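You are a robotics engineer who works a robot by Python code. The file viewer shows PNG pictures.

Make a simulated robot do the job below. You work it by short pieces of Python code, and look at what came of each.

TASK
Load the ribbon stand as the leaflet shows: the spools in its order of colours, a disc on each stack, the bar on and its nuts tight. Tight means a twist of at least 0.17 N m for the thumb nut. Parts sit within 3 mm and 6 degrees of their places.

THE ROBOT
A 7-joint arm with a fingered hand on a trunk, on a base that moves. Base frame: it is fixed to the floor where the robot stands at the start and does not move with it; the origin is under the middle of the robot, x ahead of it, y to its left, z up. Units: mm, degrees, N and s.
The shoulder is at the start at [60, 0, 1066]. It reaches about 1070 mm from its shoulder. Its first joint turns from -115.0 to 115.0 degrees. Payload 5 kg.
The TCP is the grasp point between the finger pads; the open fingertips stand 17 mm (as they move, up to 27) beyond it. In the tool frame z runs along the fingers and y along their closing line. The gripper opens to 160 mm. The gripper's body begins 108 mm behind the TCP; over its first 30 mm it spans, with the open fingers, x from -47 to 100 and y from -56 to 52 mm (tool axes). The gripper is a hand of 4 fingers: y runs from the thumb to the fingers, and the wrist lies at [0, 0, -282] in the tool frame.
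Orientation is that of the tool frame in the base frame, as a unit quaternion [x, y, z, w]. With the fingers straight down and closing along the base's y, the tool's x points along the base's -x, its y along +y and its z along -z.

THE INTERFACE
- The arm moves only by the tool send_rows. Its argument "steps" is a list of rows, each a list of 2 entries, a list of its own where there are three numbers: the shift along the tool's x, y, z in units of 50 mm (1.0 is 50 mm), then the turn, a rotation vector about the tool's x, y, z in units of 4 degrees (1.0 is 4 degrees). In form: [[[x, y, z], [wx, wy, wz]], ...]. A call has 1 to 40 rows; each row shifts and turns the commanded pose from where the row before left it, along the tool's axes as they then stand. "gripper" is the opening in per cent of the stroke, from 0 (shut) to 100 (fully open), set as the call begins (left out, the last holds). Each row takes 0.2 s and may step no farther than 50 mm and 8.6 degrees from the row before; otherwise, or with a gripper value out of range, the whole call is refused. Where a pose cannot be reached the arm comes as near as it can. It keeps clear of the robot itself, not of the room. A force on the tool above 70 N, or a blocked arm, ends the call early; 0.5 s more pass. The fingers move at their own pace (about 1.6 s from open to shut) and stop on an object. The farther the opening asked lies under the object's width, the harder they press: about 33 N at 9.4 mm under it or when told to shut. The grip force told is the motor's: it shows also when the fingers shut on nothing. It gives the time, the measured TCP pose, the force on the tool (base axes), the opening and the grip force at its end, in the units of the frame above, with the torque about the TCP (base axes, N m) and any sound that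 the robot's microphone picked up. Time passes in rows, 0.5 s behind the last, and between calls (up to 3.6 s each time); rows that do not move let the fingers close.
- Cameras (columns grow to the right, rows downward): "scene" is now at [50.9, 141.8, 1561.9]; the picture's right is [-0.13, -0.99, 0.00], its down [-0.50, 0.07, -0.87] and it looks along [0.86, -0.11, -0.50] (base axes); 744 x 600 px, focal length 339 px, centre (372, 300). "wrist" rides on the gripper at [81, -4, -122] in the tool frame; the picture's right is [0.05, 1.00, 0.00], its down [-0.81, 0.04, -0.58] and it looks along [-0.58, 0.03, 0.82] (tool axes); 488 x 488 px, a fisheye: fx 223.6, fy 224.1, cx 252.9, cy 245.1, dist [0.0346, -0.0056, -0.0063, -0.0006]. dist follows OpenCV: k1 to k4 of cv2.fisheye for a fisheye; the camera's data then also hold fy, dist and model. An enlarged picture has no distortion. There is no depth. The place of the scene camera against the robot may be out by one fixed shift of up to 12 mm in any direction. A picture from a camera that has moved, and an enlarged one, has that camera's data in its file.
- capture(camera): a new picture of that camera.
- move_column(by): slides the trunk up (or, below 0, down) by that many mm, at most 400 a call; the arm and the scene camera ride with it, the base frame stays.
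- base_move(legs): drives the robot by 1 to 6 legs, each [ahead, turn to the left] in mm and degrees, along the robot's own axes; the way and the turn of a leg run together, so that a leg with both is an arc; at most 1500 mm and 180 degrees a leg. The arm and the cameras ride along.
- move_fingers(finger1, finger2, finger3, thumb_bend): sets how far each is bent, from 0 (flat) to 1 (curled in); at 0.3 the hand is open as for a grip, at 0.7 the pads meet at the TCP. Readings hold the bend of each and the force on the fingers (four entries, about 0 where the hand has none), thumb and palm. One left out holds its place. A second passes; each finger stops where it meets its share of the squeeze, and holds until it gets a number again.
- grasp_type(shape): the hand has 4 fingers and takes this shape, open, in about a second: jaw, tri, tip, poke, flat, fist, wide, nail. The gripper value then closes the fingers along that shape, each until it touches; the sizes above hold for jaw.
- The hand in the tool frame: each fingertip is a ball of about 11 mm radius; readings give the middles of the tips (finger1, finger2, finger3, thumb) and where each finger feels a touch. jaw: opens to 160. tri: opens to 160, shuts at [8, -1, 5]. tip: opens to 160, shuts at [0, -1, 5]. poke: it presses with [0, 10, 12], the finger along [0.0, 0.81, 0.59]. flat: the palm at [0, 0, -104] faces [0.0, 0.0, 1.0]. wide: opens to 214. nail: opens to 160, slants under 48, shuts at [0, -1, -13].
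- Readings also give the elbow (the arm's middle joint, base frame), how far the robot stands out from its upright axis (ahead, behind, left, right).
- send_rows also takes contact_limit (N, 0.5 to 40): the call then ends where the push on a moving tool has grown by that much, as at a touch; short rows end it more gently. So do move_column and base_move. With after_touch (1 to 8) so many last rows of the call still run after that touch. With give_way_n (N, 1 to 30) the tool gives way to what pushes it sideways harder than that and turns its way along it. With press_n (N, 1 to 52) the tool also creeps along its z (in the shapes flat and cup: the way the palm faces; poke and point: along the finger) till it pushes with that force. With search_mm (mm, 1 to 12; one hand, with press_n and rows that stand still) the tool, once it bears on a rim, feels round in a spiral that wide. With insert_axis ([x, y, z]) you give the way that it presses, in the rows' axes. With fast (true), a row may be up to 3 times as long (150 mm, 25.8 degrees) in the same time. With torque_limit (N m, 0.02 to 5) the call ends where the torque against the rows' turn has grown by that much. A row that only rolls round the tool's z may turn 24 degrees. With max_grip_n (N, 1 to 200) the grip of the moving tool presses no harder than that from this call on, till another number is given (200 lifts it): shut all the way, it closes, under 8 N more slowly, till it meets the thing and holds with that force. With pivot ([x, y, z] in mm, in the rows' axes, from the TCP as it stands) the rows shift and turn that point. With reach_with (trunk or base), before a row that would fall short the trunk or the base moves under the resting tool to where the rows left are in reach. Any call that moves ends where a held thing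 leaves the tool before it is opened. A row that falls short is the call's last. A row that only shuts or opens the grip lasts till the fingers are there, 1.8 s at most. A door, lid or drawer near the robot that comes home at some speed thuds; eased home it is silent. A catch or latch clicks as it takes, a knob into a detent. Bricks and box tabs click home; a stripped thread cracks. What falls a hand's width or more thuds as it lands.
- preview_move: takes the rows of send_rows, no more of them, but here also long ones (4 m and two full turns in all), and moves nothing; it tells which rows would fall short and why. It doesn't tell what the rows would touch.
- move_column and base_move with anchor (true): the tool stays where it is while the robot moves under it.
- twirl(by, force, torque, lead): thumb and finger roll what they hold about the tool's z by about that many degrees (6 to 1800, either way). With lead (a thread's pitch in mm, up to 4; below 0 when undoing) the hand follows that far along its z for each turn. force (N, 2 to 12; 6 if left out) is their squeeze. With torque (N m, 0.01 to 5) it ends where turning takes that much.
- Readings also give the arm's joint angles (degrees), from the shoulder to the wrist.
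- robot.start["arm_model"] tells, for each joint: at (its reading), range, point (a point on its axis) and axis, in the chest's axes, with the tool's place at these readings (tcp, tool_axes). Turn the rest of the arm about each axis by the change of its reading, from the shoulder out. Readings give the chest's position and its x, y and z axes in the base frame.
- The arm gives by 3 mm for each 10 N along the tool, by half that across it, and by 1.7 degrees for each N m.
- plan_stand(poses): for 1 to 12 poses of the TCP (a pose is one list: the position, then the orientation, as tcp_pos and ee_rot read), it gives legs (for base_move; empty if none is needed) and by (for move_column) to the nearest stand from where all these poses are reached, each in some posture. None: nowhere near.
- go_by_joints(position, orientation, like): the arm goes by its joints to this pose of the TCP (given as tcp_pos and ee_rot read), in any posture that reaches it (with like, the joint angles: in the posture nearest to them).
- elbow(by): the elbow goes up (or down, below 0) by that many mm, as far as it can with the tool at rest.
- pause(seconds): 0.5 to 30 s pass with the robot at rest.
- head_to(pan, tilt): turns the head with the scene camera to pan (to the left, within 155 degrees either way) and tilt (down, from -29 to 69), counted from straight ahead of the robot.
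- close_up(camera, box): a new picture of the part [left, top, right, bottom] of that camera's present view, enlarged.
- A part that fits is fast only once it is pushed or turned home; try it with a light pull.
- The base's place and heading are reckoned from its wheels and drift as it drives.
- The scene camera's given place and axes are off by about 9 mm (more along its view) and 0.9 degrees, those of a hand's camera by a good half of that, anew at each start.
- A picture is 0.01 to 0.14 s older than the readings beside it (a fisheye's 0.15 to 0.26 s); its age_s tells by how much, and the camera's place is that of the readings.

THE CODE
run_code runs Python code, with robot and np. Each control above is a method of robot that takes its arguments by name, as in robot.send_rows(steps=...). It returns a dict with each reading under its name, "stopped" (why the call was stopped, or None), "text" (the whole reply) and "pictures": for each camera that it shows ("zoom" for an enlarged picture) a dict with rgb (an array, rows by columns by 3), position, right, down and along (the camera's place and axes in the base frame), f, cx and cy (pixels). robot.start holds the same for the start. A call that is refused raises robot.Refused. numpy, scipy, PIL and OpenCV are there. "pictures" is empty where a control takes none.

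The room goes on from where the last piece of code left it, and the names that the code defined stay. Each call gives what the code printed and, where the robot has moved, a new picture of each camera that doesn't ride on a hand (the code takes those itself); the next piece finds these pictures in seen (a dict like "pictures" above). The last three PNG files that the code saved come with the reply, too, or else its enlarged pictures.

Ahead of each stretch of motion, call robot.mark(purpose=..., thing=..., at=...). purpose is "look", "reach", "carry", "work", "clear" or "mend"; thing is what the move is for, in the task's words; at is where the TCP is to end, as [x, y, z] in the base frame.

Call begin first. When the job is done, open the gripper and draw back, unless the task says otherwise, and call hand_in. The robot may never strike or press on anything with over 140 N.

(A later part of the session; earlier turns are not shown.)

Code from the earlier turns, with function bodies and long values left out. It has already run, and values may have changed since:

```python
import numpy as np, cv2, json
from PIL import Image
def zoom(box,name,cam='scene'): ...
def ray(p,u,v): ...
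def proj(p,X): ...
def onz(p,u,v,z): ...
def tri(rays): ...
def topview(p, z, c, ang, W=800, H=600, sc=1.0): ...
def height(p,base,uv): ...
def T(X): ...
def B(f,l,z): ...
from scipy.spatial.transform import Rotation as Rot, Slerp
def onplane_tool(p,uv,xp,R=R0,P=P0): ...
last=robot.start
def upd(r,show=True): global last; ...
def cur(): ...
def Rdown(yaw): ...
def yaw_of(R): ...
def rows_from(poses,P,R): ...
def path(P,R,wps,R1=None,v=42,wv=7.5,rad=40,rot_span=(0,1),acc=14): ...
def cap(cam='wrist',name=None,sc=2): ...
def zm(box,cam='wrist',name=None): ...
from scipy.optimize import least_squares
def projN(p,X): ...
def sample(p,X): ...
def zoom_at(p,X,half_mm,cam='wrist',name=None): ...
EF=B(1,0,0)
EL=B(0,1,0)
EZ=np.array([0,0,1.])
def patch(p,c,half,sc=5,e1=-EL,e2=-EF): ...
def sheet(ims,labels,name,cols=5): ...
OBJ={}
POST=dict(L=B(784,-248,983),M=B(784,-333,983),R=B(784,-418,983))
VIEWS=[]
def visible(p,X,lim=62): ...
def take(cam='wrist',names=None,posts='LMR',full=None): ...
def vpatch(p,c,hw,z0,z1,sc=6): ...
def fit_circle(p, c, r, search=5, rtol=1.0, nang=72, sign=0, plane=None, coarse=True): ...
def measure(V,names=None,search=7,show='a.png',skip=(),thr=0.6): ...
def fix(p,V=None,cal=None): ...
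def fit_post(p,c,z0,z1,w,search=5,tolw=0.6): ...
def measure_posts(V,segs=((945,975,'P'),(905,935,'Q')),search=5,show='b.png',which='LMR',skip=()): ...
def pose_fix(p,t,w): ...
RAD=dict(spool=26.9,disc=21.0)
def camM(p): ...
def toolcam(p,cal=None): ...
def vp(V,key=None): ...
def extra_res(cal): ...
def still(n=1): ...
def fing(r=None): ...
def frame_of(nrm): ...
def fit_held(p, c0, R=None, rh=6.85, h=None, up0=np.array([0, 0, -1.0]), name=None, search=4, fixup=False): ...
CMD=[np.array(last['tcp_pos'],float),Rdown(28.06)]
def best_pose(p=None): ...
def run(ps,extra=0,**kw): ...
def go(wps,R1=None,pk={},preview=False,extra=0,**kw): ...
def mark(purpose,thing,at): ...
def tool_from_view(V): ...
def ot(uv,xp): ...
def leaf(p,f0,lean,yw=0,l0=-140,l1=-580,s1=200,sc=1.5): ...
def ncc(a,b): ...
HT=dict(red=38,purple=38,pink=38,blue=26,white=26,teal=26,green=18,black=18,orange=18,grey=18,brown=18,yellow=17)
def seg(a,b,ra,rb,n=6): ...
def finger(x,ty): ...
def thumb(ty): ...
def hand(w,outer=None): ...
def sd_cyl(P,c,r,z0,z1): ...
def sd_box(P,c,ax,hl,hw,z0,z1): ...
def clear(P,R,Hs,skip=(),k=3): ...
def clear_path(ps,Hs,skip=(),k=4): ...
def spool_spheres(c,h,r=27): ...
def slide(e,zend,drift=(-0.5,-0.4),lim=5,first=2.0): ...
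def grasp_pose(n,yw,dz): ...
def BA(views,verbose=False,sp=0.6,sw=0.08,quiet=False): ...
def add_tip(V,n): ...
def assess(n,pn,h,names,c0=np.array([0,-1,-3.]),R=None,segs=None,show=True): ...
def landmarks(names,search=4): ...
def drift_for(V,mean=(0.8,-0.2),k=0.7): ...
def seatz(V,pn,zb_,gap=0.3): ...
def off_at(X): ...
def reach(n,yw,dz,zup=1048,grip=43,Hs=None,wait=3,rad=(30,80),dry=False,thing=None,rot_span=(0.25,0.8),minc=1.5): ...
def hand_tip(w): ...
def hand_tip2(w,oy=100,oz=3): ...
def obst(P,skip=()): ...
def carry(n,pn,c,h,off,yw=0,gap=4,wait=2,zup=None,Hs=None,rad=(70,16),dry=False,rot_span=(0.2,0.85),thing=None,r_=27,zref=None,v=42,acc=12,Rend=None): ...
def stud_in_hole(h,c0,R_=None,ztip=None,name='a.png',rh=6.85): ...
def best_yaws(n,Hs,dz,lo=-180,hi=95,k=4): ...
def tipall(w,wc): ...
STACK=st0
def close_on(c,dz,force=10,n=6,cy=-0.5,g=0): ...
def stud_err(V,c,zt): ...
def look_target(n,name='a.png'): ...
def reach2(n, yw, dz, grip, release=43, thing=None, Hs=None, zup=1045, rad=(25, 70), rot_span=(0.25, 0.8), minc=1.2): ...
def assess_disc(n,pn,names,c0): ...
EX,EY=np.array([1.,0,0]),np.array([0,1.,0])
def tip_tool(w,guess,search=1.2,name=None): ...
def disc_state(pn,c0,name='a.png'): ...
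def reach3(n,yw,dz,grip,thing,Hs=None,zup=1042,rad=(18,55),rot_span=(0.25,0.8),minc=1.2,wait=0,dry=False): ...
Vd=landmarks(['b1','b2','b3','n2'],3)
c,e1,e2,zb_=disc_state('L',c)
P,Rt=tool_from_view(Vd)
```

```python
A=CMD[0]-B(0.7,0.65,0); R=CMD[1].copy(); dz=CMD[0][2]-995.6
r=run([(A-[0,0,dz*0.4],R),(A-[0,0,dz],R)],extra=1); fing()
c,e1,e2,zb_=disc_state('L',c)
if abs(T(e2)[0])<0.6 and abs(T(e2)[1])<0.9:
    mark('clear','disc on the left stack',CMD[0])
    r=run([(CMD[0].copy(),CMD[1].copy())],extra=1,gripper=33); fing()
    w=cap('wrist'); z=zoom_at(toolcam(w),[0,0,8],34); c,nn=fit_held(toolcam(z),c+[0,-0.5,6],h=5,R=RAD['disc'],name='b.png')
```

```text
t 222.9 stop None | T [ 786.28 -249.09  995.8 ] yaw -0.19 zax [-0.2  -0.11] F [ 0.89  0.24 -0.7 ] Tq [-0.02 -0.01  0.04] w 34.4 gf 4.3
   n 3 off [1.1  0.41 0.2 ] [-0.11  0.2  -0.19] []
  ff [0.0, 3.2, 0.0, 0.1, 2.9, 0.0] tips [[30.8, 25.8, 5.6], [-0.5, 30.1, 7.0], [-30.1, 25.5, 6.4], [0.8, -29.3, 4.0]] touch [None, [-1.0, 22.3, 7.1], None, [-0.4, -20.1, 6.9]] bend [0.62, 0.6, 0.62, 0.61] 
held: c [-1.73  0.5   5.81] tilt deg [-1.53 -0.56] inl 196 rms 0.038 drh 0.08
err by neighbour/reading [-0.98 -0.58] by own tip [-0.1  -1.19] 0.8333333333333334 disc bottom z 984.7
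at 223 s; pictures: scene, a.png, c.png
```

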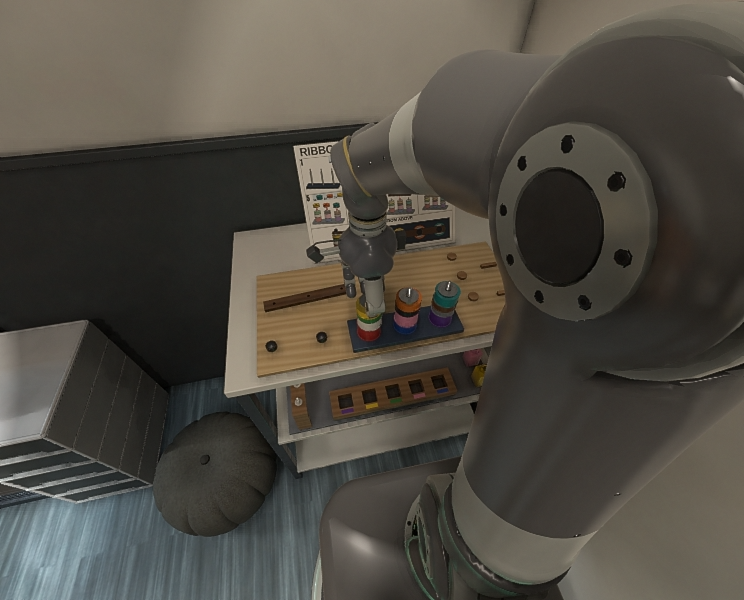

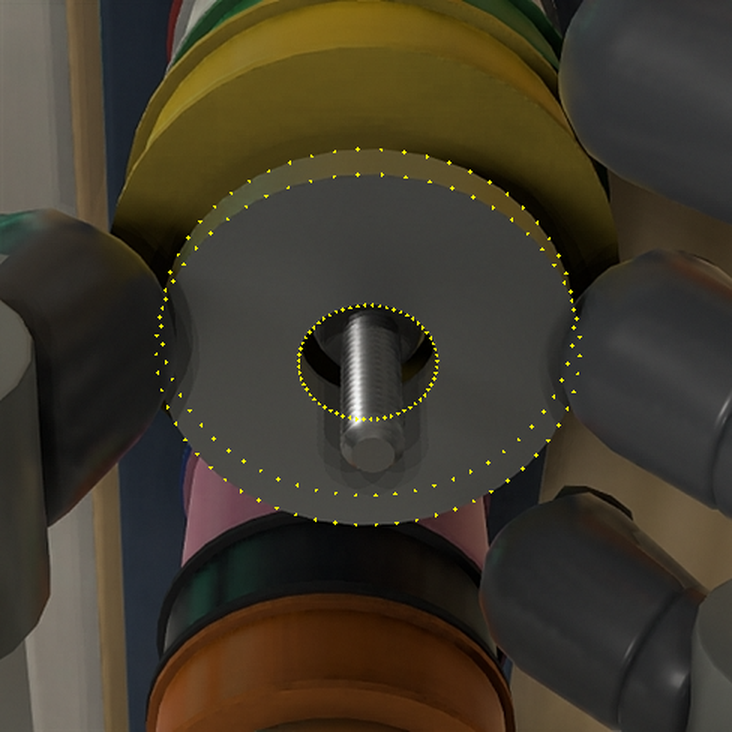

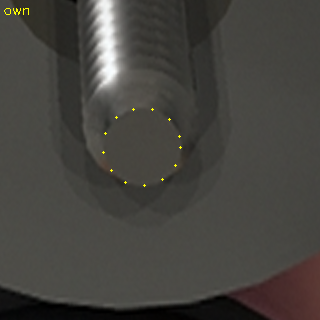

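```python
import inspect
print(CMD[0], T(CMD[0]))
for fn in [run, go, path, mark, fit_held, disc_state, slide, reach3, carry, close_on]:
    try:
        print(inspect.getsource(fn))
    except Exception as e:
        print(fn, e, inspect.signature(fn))
```

```text
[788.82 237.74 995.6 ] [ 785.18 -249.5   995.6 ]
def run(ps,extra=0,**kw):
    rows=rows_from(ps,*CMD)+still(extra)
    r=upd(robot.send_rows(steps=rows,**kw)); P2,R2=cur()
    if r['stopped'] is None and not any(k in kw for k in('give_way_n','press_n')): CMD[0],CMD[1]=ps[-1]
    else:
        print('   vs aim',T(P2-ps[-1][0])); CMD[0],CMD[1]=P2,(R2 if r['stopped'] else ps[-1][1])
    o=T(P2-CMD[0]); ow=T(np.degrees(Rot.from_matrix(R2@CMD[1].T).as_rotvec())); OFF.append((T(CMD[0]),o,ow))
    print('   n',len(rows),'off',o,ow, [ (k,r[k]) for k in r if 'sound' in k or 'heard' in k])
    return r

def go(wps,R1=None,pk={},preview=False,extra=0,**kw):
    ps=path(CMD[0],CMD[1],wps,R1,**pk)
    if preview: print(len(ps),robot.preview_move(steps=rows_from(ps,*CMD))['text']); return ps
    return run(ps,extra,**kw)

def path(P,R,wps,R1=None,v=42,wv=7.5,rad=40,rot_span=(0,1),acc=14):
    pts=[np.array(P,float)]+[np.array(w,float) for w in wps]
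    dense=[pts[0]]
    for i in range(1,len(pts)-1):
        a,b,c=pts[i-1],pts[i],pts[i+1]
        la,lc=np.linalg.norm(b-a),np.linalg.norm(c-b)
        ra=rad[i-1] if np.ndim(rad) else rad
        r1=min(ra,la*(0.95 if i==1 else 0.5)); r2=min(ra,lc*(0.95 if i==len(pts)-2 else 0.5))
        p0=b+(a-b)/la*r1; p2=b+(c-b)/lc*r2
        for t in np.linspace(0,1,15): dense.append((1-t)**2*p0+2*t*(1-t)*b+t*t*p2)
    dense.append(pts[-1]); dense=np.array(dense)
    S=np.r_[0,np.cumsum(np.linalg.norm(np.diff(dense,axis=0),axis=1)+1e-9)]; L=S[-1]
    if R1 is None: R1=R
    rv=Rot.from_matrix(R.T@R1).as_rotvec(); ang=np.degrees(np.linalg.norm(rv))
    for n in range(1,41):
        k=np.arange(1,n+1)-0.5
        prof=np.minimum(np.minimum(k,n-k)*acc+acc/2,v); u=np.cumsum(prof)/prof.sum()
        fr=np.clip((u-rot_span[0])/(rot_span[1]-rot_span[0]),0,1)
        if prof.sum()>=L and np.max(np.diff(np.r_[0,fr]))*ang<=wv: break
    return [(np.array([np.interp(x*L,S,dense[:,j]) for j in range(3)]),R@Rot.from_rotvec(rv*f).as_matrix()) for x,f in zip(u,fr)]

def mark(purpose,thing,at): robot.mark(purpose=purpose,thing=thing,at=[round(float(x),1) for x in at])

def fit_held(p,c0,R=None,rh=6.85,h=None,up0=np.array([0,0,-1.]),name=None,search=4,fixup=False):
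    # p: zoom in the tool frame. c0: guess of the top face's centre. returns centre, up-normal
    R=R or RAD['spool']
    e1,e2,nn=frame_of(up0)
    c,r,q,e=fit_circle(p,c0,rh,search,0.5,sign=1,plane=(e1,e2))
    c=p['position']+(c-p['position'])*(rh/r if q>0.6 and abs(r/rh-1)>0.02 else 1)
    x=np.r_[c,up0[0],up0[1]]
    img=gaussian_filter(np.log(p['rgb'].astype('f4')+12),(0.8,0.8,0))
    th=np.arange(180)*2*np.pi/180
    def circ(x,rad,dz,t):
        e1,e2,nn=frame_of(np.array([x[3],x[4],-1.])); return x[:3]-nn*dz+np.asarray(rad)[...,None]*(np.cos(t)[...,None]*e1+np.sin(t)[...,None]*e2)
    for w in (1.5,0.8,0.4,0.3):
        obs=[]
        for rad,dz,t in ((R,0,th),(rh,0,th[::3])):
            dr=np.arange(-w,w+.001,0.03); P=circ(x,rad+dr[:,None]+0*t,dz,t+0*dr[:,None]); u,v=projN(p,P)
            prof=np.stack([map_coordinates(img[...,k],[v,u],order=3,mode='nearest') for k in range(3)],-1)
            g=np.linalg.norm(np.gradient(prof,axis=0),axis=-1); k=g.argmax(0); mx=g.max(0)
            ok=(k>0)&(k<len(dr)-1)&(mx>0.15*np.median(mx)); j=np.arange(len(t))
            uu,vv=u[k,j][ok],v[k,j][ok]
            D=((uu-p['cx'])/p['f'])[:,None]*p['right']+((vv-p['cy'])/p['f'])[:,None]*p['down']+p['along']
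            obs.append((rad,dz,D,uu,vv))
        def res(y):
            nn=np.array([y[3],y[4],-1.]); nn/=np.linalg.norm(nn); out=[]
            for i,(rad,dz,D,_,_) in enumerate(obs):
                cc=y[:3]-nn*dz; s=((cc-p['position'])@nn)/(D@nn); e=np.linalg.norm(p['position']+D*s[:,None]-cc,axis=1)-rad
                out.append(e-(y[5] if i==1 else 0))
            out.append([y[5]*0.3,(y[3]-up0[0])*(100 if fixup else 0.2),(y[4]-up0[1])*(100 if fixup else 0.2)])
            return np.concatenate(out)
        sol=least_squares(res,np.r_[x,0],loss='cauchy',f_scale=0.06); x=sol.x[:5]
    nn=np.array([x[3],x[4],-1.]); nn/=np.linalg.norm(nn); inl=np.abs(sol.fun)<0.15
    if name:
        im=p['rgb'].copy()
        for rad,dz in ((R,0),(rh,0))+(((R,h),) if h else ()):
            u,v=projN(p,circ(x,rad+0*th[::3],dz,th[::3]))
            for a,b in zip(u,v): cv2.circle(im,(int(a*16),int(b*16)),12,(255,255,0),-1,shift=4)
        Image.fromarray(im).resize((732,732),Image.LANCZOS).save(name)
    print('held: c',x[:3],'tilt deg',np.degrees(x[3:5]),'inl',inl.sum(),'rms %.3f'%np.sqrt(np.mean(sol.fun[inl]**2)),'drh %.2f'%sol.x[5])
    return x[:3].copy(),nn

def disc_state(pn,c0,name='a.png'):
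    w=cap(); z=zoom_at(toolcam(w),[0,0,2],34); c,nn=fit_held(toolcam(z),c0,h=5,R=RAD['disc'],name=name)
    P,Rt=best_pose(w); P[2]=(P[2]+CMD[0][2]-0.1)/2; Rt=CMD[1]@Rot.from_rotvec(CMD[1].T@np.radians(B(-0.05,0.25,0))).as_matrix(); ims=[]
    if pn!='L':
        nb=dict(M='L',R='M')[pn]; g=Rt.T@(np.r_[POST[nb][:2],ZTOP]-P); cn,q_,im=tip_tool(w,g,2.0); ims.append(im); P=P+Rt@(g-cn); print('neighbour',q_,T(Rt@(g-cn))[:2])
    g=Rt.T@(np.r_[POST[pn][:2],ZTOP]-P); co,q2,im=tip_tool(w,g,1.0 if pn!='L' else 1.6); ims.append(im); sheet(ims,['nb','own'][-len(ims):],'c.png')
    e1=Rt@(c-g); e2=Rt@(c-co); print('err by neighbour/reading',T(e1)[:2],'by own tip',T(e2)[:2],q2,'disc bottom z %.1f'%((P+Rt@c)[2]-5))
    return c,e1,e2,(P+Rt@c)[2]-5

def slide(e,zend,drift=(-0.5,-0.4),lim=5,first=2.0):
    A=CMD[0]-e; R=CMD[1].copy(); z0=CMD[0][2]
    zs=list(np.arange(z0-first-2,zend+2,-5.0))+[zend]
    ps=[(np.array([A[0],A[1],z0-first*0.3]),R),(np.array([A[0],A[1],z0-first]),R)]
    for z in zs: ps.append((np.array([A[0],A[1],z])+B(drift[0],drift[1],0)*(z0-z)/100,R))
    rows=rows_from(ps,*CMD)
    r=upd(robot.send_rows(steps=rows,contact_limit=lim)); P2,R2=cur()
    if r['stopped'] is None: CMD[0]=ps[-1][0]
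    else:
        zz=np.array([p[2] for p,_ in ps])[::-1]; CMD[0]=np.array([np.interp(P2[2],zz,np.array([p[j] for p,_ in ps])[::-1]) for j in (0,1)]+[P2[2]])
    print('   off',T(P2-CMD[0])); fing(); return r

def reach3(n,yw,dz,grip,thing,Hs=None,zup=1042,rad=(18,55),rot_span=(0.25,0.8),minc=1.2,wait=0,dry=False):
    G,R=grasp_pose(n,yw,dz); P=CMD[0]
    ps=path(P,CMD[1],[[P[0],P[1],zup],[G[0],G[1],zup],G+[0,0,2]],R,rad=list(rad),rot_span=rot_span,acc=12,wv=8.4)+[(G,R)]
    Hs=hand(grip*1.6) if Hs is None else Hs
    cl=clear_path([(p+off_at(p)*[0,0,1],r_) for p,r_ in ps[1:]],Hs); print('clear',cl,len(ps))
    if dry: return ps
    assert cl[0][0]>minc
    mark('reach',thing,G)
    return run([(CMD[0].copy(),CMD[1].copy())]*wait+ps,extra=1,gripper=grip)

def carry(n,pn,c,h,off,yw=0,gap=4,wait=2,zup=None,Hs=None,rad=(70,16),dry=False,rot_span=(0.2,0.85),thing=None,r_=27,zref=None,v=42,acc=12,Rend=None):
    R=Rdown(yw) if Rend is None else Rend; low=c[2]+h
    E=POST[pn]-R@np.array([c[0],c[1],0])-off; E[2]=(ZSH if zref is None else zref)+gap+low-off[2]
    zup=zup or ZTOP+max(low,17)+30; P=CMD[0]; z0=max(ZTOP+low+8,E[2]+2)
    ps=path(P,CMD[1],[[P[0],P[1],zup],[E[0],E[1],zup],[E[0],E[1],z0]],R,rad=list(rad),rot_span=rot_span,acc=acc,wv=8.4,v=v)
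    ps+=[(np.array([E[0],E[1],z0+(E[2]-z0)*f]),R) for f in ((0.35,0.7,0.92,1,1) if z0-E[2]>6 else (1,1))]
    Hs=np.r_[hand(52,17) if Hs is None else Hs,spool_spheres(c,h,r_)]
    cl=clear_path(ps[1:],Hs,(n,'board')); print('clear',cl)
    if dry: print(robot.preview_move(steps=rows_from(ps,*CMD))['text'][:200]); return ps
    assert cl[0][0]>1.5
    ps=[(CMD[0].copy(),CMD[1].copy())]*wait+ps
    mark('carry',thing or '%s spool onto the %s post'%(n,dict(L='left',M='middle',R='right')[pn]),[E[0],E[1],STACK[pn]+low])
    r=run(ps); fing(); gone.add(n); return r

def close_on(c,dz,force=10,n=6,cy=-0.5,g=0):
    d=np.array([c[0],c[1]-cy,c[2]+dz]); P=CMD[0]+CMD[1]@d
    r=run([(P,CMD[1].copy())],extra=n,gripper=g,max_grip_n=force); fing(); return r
at 223 s; pictures: none, as the robot has not moved
```

```python
P=CMD[0]+B(0,0.7,0)
mark('carry','disc onto the left stack',P)
r=run([(P,CMD[1].copy())],extra=1)
mark('clear','disc on the left stack',P)
r=run([(CMD[0].copy(),CMD[1].copy())],extra=1,gripper=33); fing()
w=cap(); z=zoom_at(toolcam(w),[0,0,10],36); c,nn=fit_held(toolcam(z),np.array([0,0,11.5]),h=5,R=RAD['disc'],name='a.png')
Image.fromarray(w['rgb']).resize((976,976),Image.LANCZOS).save('b.png')
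```

```text
t 223.7 stop None | T [ 785.55 -247.86  996.8 ] yaw -0.19 zax [-0.2  -0.11] F [-0.27  0.31 -0.6 ] Tq [0.   0.02 0.  ] w 34.4 gf 3.8
   n 2 off [0.37 0.94 1.2 ] [-0.11  0.2  -0.19] []
t 225.1 stop None | T [ 785.61 -247.77  996.7 ] yaw -0.19 zax [-0.2  -0.11] F [-0.5  -0.38 -0.1 ] Tq [-0.01  0.03 -0.03] w 52.3 gf 0.1
   n 2 off [0.43 1.02 1.1 ] [-0.11  0.2  -0.19] []
  ff [0.0, 0.0, 0.0, 0.0, 0.0, 0.0] tips [[30.4, 37.1, 6.4], [-0.1, 37.5, 5.7], [-30.3, 37.0, 5.7], [0.6, -39.7, 4.1]] touch None bend [0.57, 0.57, 0.57, 0.57] 
held: c [-1.89  0.01 12.08] tilt deg [-0.29 -0.26] inl 221 rms 0.040 drh 0.08
at 225 s; pictures: scene, a.png, b.png
```

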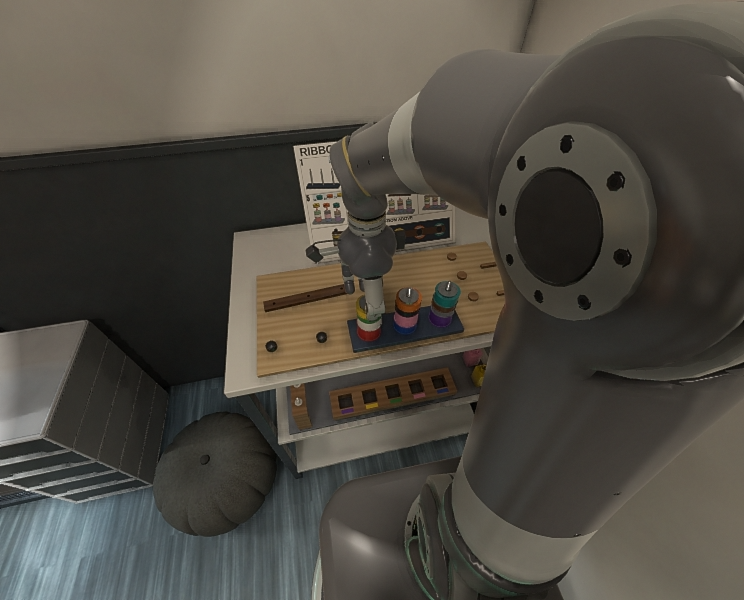

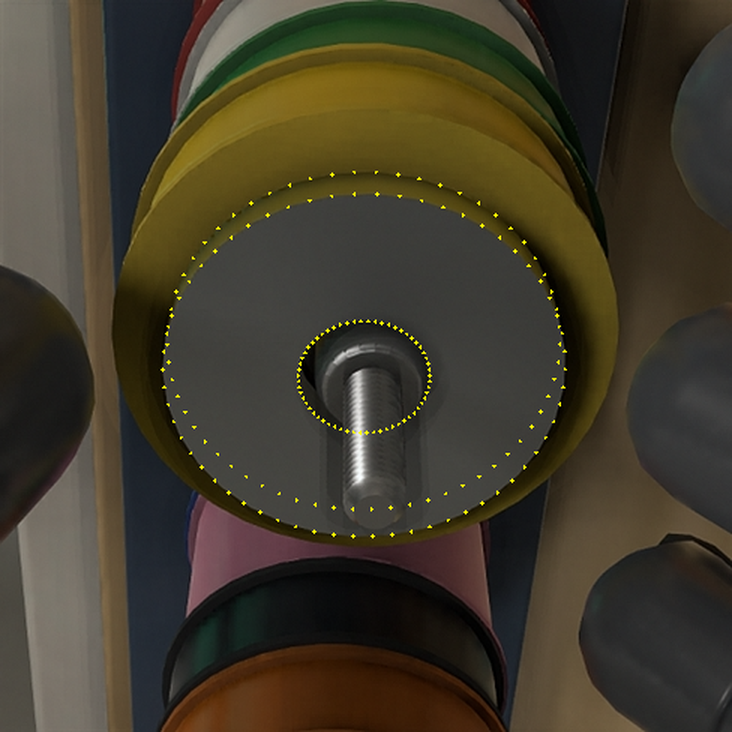

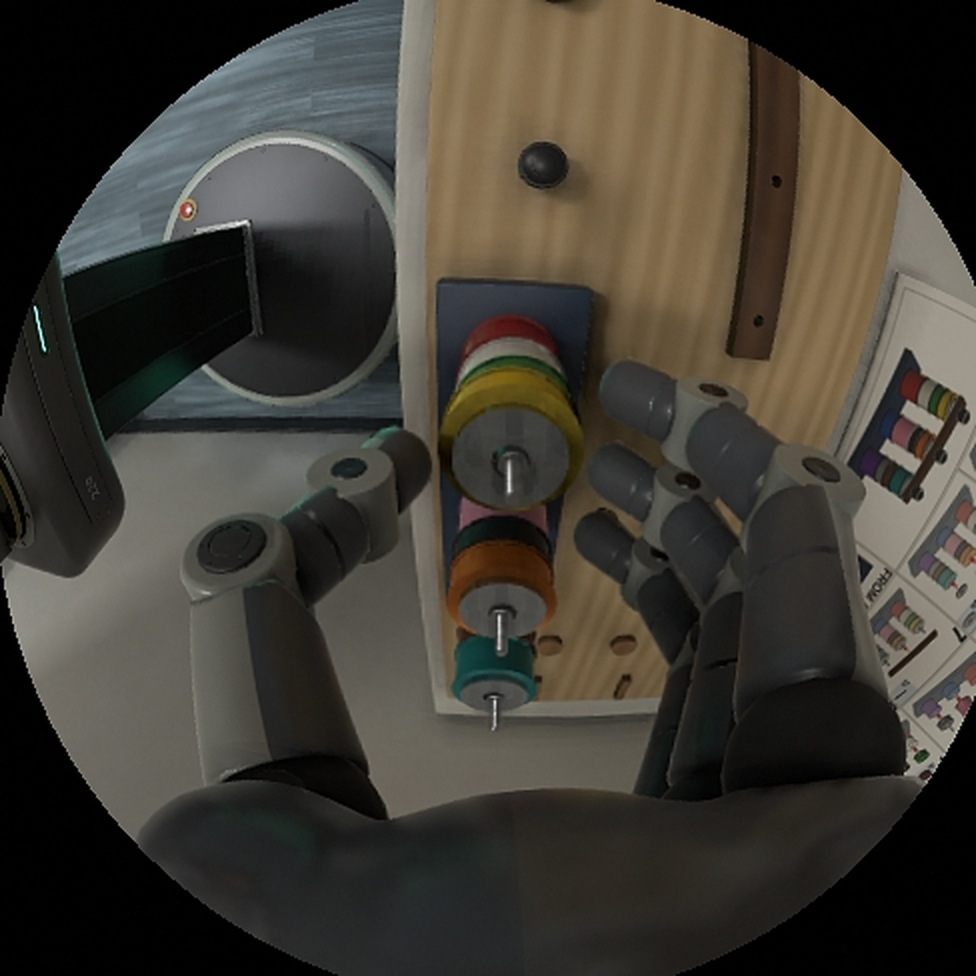

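```python
STACK['L']+=5; print(STACK)
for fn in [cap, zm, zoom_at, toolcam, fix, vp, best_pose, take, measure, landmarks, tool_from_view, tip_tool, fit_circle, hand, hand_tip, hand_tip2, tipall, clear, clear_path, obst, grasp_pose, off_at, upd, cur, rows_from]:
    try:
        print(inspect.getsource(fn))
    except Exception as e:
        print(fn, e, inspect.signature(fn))
print({k:(T(v) if np.size(v)==3 else v) for k,v in OBJ.items() if k[0] in 'nb' and len(k)==2}, HT, RAD)
```

```text
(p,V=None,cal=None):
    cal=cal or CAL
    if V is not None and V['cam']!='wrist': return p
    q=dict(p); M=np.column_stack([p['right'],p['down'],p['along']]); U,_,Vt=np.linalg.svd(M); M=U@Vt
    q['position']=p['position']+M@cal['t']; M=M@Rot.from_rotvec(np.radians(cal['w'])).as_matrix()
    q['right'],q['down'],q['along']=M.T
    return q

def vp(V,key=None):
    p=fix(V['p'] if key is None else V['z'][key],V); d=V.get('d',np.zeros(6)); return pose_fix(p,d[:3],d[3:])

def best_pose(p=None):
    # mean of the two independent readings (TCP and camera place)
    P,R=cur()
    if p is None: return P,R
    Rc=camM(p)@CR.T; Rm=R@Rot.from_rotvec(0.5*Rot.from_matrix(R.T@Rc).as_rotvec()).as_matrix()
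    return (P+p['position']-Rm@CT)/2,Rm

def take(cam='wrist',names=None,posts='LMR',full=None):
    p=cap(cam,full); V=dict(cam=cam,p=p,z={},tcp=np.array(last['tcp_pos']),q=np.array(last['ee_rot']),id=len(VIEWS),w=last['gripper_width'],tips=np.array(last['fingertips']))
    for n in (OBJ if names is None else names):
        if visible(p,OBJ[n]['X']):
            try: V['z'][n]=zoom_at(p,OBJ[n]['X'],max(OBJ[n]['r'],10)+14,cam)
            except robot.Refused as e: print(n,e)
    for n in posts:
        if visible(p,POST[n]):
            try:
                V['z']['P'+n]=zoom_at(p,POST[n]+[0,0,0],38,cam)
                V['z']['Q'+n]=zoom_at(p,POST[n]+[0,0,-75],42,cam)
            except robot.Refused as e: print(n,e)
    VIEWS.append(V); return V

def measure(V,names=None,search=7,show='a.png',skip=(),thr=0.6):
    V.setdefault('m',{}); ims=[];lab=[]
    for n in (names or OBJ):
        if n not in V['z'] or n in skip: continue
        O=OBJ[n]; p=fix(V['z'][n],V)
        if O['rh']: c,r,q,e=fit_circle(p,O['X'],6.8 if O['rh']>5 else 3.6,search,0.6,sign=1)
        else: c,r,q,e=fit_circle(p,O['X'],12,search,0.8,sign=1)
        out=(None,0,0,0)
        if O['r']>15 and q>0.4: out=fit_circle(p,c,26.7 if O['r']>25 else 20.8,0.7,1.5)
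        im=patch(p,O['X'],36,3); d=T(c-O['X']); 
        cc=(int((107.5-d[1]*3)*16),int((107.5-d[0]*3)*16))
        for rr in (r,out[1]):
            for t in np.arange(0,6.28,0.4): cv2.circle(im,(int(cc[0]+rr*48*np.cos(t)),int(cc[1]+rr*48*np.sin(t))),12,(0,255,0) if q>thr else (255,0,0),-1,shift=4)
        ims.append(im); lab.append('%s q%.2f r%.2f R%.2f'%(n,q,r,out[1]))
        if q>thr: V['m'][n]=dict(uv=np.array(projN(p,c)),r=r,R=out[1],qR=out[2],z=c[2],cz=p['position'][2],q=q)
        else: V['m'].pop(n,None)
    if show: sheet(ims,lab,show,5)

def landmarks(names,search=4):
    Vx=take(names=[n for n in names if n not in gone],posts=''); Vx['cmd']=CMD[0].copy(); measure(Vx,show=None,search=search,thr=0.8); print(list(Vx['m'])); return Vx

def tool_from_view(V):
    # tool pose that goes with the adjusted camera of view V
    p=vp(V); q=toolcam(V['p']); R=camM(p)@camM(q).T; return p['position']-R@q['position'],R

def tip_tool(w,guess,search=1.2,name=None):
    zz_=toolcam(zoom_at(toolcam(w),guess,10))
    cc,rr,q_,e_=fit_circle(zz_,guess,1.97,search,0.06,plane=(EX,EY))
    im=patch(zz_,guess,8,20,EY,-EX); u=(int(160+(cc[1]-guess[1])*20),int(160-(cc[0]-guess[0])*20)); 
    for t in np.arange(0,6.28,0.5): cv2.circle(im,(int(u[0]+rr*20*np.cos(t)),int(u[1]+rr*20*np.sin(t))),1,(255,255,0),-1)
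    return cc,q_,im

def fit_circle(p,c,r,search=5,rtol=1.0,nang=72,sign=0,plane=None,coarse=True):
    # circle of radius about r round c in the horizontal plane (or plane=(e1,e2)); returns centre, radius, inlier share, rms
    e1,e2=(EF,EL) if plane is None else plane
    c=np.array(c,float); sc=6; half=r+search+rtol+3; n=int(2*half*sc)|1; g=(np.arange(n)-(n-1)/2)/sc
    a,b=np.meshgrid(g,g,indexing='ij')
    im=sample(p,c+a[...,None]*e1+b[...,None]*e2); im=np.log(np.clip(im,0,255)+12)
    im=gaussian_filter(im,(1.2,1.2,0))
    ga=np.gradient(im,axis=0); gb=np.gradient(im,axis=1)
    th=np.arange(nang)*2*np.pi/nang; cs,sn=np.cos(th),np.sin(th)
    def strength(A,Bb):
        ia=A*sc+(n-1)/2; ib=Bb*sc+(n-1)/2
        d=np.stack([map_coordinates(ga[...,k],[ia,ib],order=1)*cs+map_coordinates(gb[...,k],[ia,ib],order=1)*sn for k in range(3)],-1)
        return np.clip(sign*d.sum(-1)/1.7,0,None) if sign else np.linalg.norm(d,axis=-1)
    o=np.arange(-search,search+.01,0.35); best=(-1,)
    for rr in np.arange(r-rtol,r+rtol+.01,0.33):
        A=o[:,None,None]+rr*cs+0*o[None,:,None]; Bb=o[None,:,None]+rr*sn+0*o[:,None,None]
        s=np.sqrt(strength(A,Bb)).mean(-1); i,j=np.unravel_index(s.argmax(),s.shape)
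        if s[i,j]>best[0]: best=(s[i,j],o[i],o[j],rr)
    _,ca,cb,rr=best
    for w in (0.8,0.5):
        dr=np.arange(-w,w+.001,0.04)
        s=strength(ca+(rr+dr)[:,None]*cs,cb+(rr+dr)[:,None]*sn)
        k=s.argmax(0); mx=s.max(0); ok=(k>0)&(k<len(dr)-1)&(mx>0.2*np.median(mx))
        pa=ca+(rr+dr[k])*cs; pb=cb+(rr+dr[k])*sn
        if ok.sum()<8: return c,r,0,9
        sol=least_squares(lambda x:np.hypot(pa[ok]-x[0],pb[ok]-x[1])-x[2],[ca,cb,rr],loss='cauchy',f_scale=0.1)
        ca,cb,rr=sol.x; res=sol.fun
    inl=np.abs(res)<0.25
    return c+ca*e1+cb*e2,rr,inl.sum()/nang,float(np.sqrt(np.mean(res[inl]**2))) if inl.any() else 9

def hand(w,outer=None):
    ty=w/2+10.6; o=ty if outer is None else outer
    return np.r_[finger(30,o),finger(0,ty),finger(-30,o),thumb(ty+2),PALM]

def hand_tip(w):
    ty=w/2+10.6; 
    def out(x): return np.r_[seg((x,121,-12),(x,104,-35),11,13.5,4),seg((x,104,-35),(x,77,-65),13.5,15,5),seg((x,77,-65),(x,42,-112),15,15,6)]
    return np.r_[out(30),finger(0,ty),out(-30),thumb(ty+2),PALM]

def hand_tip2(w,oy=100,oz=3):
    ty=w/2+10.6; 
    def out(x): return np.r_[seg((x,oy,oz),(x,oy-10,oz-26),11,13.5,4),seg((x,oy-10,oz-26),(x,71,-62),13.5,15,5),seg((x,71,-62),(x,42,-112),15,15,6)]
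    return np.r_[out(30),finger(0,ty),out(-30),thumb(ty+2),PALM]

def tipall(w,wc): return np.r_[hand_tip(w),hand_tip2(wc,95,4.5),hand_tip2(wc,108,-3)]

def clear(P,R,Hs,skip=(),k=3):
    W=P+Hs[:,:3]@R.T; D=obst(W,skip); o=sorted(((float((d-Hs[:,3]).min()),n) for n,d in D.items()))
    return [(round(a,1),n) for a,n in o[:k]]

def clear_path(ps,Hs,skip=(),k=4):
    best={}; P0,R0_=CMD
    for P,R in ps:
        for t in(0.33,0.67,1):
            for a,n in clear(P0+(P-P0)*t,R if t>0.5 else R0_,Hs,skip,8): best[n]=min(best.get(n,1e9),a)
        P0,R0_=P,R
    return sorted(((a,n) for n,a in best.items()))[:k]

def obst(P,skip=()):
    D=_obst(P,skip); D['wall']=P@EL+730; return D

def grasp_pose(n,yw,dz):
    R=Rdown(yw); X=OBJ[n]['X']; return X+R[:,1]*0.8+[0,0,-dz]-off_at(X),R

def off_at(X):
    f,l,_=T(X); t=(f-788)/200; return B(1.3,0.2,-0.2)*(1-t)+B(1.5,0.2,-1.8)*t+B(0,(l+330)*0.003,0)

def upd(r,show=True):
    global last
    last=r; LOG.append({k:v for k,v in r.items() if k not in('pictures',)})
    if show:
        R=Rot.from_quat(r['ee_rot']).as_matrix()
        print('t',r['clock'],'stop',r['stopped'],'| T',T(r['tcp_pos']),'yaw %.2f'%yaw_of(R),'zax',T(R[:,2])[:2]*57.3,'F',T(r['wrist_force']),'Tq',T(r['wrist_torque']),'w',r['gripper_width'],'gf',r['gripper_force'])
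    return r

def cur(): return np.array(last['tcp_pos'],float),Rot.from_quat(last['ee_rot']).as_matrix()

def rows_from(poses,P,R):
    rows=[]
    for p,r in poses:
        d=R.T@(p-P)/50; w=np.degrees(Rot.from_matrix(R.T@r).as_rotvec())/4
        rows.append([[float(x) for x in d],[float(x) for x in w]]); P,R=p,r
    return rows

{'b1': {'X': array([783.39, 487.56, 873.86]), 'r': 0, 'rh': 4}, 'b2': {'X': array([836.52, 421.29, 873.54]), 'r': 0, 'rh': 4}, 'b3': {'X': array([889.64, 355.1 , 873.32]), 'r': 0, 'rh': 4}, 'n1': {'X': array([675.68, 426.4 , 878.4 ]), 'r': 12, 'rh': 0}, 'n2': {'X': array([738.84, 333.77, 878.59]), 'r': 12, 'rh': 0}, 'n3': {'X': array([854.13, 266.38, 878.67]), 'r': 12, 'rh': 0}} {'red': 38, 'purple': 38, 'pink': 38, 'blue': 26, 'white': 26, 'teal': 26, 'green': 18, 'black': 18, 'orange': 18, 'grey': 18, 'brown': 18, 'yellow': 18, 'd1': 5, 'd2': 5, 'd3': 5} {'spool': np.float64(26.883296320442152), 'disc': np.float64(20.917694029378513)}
at 225 s; pictures: none, as the robot has not moved
```

```python
w=cap()
z1=zoom_at(fix(w),OBJ['b2']['X']*0.5+OBJ['b3']['X']*0.5,75,'wrist','a.png')
z2=zoom_at(fix(w),OBJ['n2']['X'],25,'wrist','b.png')
r_=robot.close_up(camera='wrist',box=[395,150,488,290]); Image.fromarray(r_['pictures']['zoom']['rgb']).rotate(90,expand=True).save('c.png')
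```

```text
at 225 s; pictures: a.png, b.png, c.png
```

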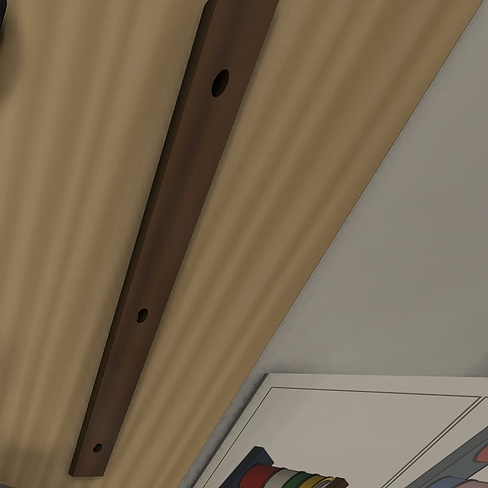

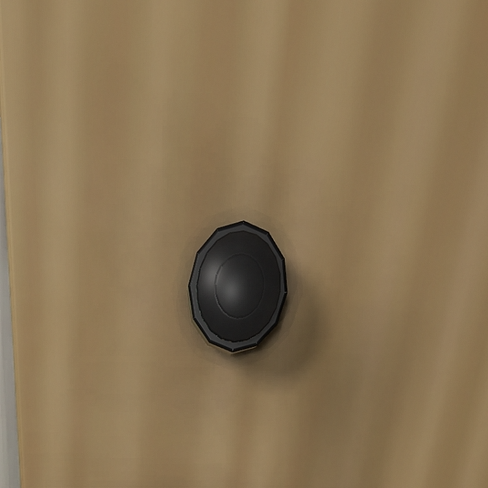

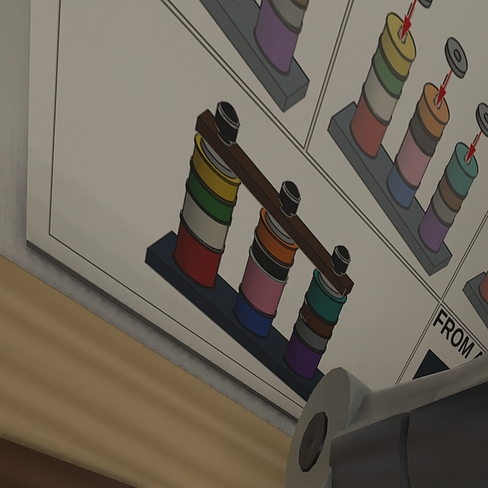

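```python
V=take(names=['b1','b2','b3','n1','n2'],posts=''); V['cmd']=CMD[0].copy(); measure(V,show=None,search=3,thr=0.6); print(list(V['m']))
add_tip(V,'L'); add_tip(V,'M'); add_tip(V,'R')
BA(VIEWS)
print([T(OBJ[n]['X']) for n in ('b1','b2','b3','n1','n2','n3')])
u=OBJ['b1']['X']-OBJ['b3']['X']; u/=np.linalg.norm(u); v=np.cross(u,EZ); print(T(u),T(v))
ims=[]
for n in ('b2','b3'):
    V['z']['w'+n]=zoom_at(V['p'],OBJ[n]['X'],22); p=vp(V,'w'+n)
    im=patch(p,OBJ[n]['X'],30,10,-u,-v); ims.append((np.clip(im.astype('f4')*2,0,255)).astype('u1'))
    prof=im[:,100:220].astype('f4').mean(1).sum(1); g=np.abs(np.gradient(prof)); 
    from scipy.signal import find_peaks
    pk,_=find_peaks(g,height=1.0,distance=10); print(n,[(round((299.5-k)/10,1),round(float(g[k]),1)) for k in pk],'cam',(p['position']-OBJ[n]['X'])@np.c_[u,v,EZ])
sheet(ims,['b2','b3'],'a.png')
```

```text
['b2', 'b3', 'n2']
tip L [0.27 2.59] 1.63 0.5972222222222222 [1.  0.4] False
tip M [ 0.83 -1.26] 2.01 0.6666666666666666 [1.83 0.82] False
tip R [-1.47  2.19] 1.76 0.5555555555555556 [-0.67  0.6 ] False
rms 0.56 cal [-2.57  0.54 -1.36] [-0.15  0.32  0.17] R [26.88 20.92] big [('0 grey R', -4.2)] posts [array([ 787.87, -250.14]), array([ 787.68, -335.08]), array([ 787.45, -419.93])]
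[array([922.01, -40.32, 873.92]), array([ 928.38, -125.02,  873.6 ]), array([ 934.78, -209.66,  873.37]), array([798.59, -29.88, 878.46]), array([ 798.33, -141.99,  878.61]), array([ 855.34, -262.77,  878.71])]
[-0.08  1.    0.  ] [ 1.    0.08 -0.  ]
b2 [(np.float64(24.8), 1.1), (np.float64(23.0), 1.7), (np.float64(17.2), 2.5), (np.float64(15.8), 2.3), (np.float64(14.0), 14.7), (np.float64(-14.0), 8.7), (np.float64(-15.6), 1.4), (np.float64(-16.8), 1.5), (np.float64(-19.2), 30.2), (np.float64(-20.8), 2.2), (np.float64(-24.6), 1.1), (np.float64(-26.2), 1.0), (np.float64(-27.4), 1.3)] cam [ -29.08 -150.49  245.1 ]
b3 [(np.float64(21.8), 1.3), (np.float64(18.4), 4.0), (np.float64(17.2), 2.1), (np.float64(15.8), 5.5), (np.float64(14.0), 20.9), (np.float64(-14.0), 13.7), (np.float64(-18.2), 1.6), (np.float64(-19.2), 46.4), (np.float64(-21.2), 2.1), (np.float64(-22.6), 1.7)] cam [  55.8  -150.5   245.33]
at 225 s; pictures: a.png
```

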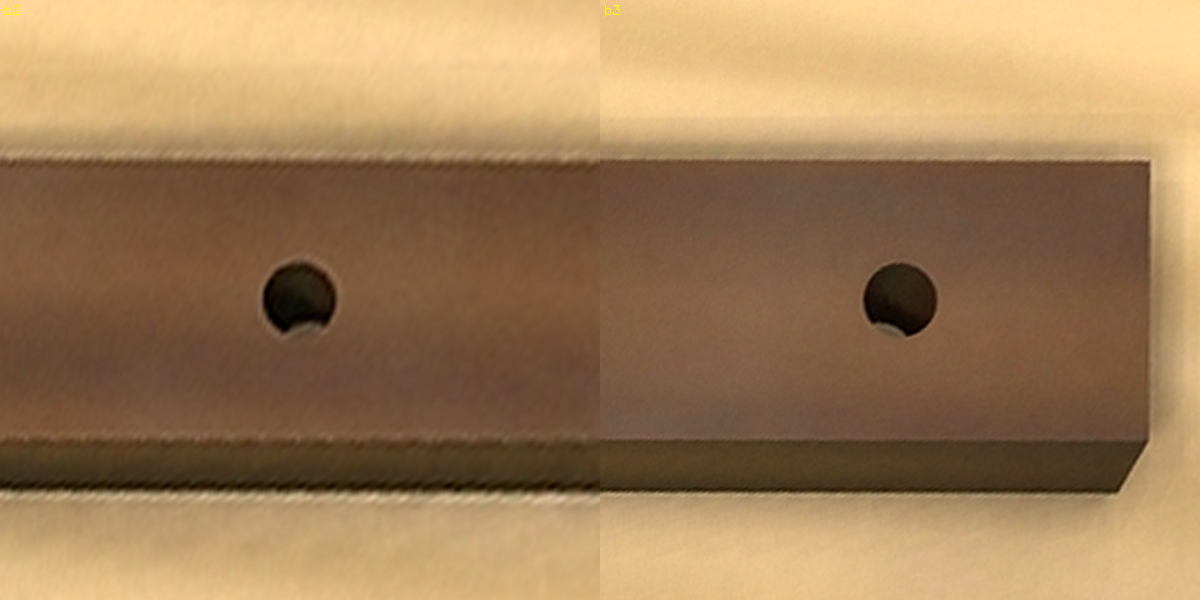

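```python
ub=OBJ['b1']['X']-OBJ['b3']['X']; yb=np.degrees(np.arctan2(-(ub@EF),ub@EL)); print('yaw',yb)
R=Rdown(yb); X=OBJ['b2']['X']
G=np.array([X[0],X[1],863.6+17+3.0])-off_at(X)
P=CMD[0]
ps=path(P,CMD[1],[[P[0],P[1],1042],[G[0],G[1],1042],G+[0,0,2]],R,rad=[16,90],rot_span=(0.2,0.8),acc=12,wv=8.4)+[(G,R)]
cl=clear_path([(p+off_at(p)*[0,0,1],r_) for p,r_ in ps[1:]],hand(48),k=6); print(cl,len(ps))
print(robot.preview_move(steps=rows_from(ps,*CMD))['text'][:300])
for p,_ in ps: print(T(p))
```

```text
yaw 4.310265621510585
[(4.6, 'board'), (6.8, 'stackL'), (10.0, 'bar'), (18.1, 'postL'), (30.2, 'stackM'), (50.3, 'postM')] 12
every row is in reach
fingertips at the last pose, as now bent (base frame): [[847.0, 468.0, 878.0], [866.0, 444.0, 878.0], [884.0, 421.0, 878.0], [806.0, 397.0, 881.0]]
[ 785.18 -248.8  1007.43]
[ 785.56 -248.47 1031.07]
[ 808.33 -228.71 1042.  ]
[ 839.62 -201.57 1042.  ]
[ 870.89 -174.46 1041.13]
[ 900.53 -148.74 1029.08]
[ 920.61 -131.32  998.26]
[ 926.78 -125.98  957.92]
[ 926.94 -125.83  922.43]
[ 926.94 -125.83  898.76]
[ 926.94 -125.83  886.92]
[ 926.94 -125.83  884.92]
at 225 s; pictures: scene
```

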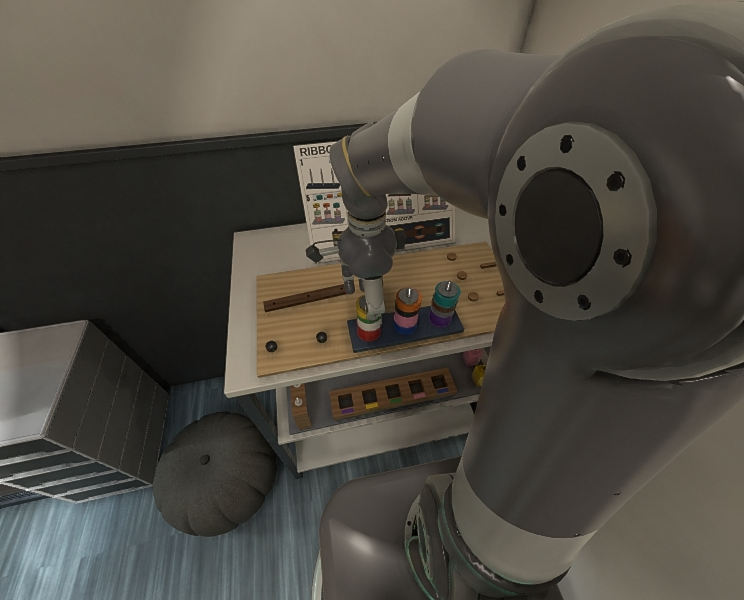

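```python
mark('reach','bar',G-[0,0,3])
r=run(ps,extra=1,gripper=29); fing()
def bar_tool(w,c0,yaw0=0,search=3,name='a.png',quiet=False):
    # holes of the bar in the tool frame; c0: guess of the middle hole on the top face
    tw=toolcam(w); d=np.array([np.cos(np.radians(yaw0)),np.sin(np.radians(yaw0)),0]); out=[];ims=[];lab=[]
    for k in (1,0,-1):
        g=c0+k*85*d
        try: z=toolcam(zoom_at(tw,g,20))
        except robot.Refused as e: print(k,e); continue
        c,rr,q,e=fit_circle(z,g,3.7,search,0.35,sign=1,plane=(EX,EY))
        im=patch(z,g,20,8,EY,-EX); im=np.ascontiguousarray(np.clip(im.astype('f4')*1.8,0,255).astype('u1'))
        for t in np.arange(0,6.28,0.4): cv2.circle(im,(int((159.5+((c-g)[1]+rr*np.cos(t))*8)*16),int((159.5-((c-g)[0]+rr*np.sin(t))*8)*16)),14,(255,255,0),-1,shift=4)
        ims.append(im); lab.append('%d q%.2f r%.2f'%(k,q,rr)); out.append((k,c,rr,q,z))
        if not quiet: print(k,c,round(rr,2),q)
    sheet(ims,lab,name); return out
w=cap('wrist','b.png'); H=bar_tool(w,np.array([0,0,10.0]))
```

```text
t 228.1 stop None | T [ 927.9  -124.39  884.6 ] yaw 3.91 zax [-0.21  0.14] F [-0.86 -0.38  0.7 ] Tq [ 0.    0.02 -0.03] w 47.3 gf 0.1
   n 13 off [ 0.96  1.44 -0.32] [ 0.14  0.21 -0.41] []
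  ff [0.0, 0.0, 0.0, 0.0, 0.1, 0.1] tips [[30.7, 33.9, 6.4], [-0.2, 34.5, 6.0], [-30.1, 34.0, 5.7], [-0.3, -36.0, 3.9]] touch None bend [0.58, 0.58, 0.58, 0.58] 
1 [85.49  0.57 10.  ] 3.64 1.0
0 [ 1.45  0.91 10.  ] 3.6 1.0
-1 [-82.6    1.36  10.  ] 3.61 1.0
at 228 s; pictures: scene, b.png, a.png
```

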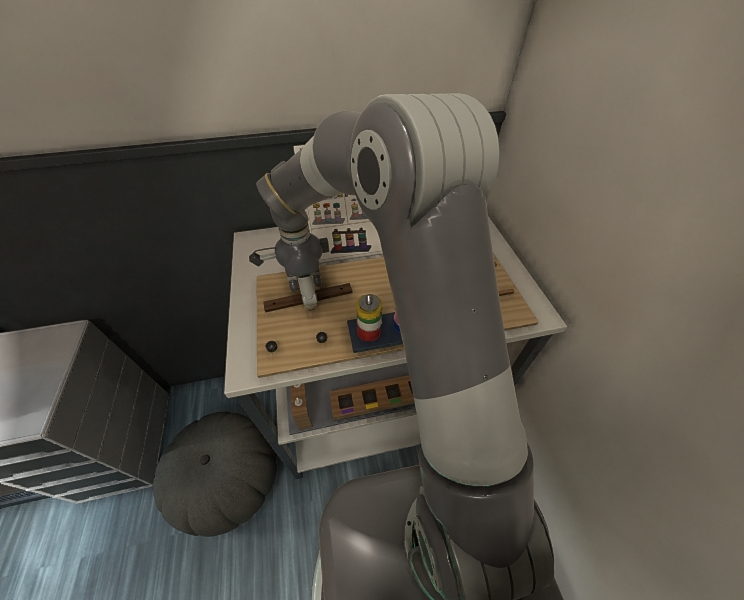

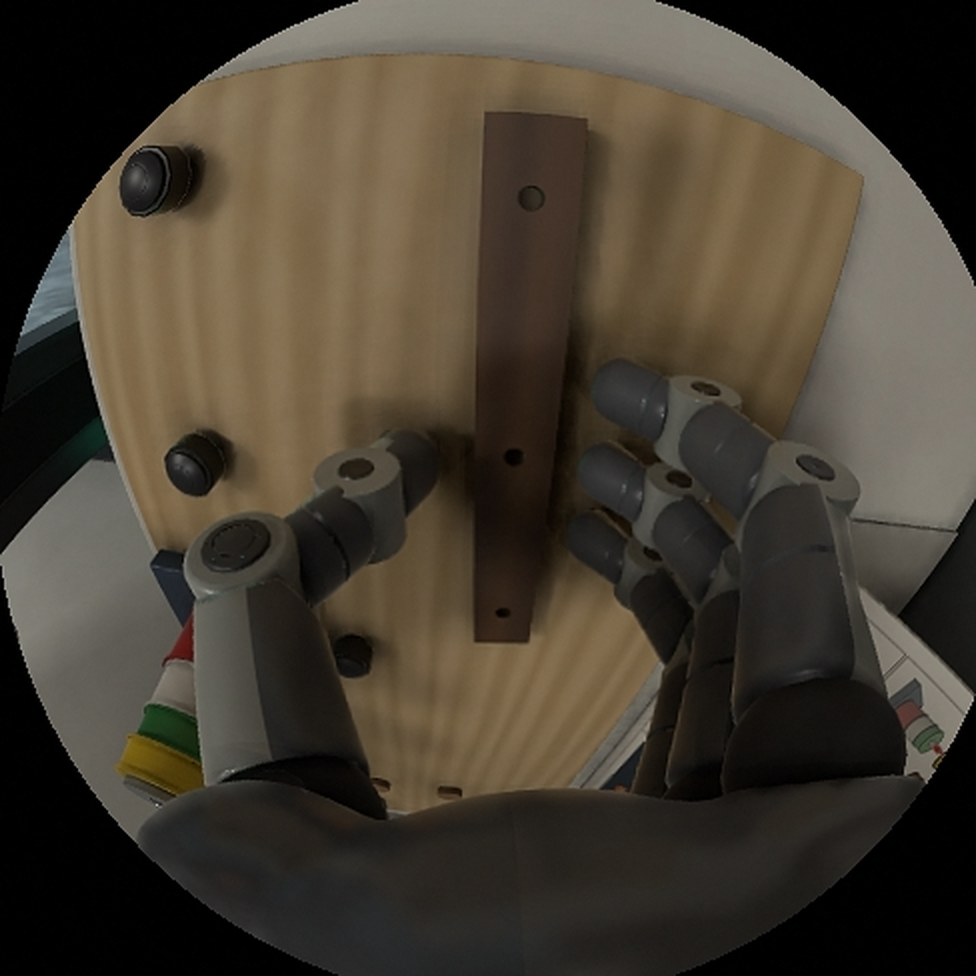

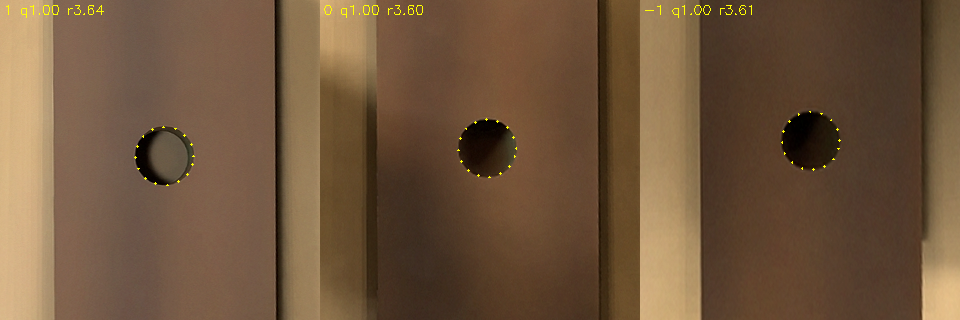

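```python
P=CMD[0]+CMD[1]@np.array([0.5,0.9,3.9]); R=CMD[1]@Rot.from_rotvec([0,0,np.radians(-0.27)]).as_matrix()
r=run([(P,R)])
r=run([(P,R)],extra=5,gripper=0,max_grip_n=14); fing()
def bar_pose(H,cam=None):
    # line through the three holes, 85 apart, from their rays (tool frame)
    o=H[0][4]['position']; D=[(k,(c-o)/np.linalg.norm(c-o)) for k,c,rr,q,z in H if q>0.6]
    def res(x):
        d=np.array([1,x[3],x[4]]); d/=np.linalg.norm(d)
        return np.concatenate([np.cross(x[:3]+k*84.93*d-o,a) for k,a in D]+[[x[4]*(3 if len(D)>2 else 100)]])
    s=least_squares(res,[0,0,8,0,0]); x=s.x; d=np.array([1,x[3],x[4]]); d/=np.linalg.norm(d)
    print('bar mid',x[:3],'yaw %.2f pitch %.2f'%tuple(np.degrees(x[3:5])),'res',np.abs(s.fun).max().round(2)); return x[:3],d
bar_pose(H)
w=cap('wrist','b.png'); H=bar_tool(w,np.array([0,0,7.5])); cb,db=bar_pose(H)
```

```text
t 228.7 stop None | T [ 929.51 -124.88  880.6 ] yaw 4.52 zax [-0.1  -0.06] F [-0.11 -0.17  2.5 ] Tq [-0.03 -0.06 -0.01] w 47.4 gf 0.0
   n 1 off [ 1.7   0.39 -0.42] [-0.06  0.1  -0.06] []
t 230.9 stop None | T [ 929.18 -124.65  883.  ] yaw 4.52 zax [-0.21  0.14] F [ 0.08 -0.42  4.7 ] Tq [0.01 0.04 0.02] w 22.4 gf 4.7
   n 6 off [1.37 0.61 1.98] [ 0.14  0.21 -0.06] []
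  ff [1.4, 2.3, 1.9, 0.0, 6.8, 0.0] tips [[29.9, 20.2, 5.6], [-0.1, 19.2, 5.8], [-30.0, 18.9, 6.5], [0.1, -23.9, 3.8]] touch [[30.4, 12.3, 10.3], [-0.5, 12.1, 10.1], [-30.0, 10.4, 9.6], [0.2, -15.9, 10.3]] bend [0.65, 0.65, 0.66, 0.64] 
bar mid [ 0.6   1.03 11.4 ] yaw -0.27 pitch 0.00 res 0.03
1 [85.57 -1.5   7.5 ] 3.64 1.0
0 [ 1.53 -2.86  7.5 ] 3.61 0.9722222222222222
-1 [-82.48  -4.23   7.5 ] 3.6 1.0
bar mid [ 0.69 -2.82  8.86] yaw 0.93 pitch -0.02 res 0.0
at 231 s; pictures: scene, b.png, a.png
```

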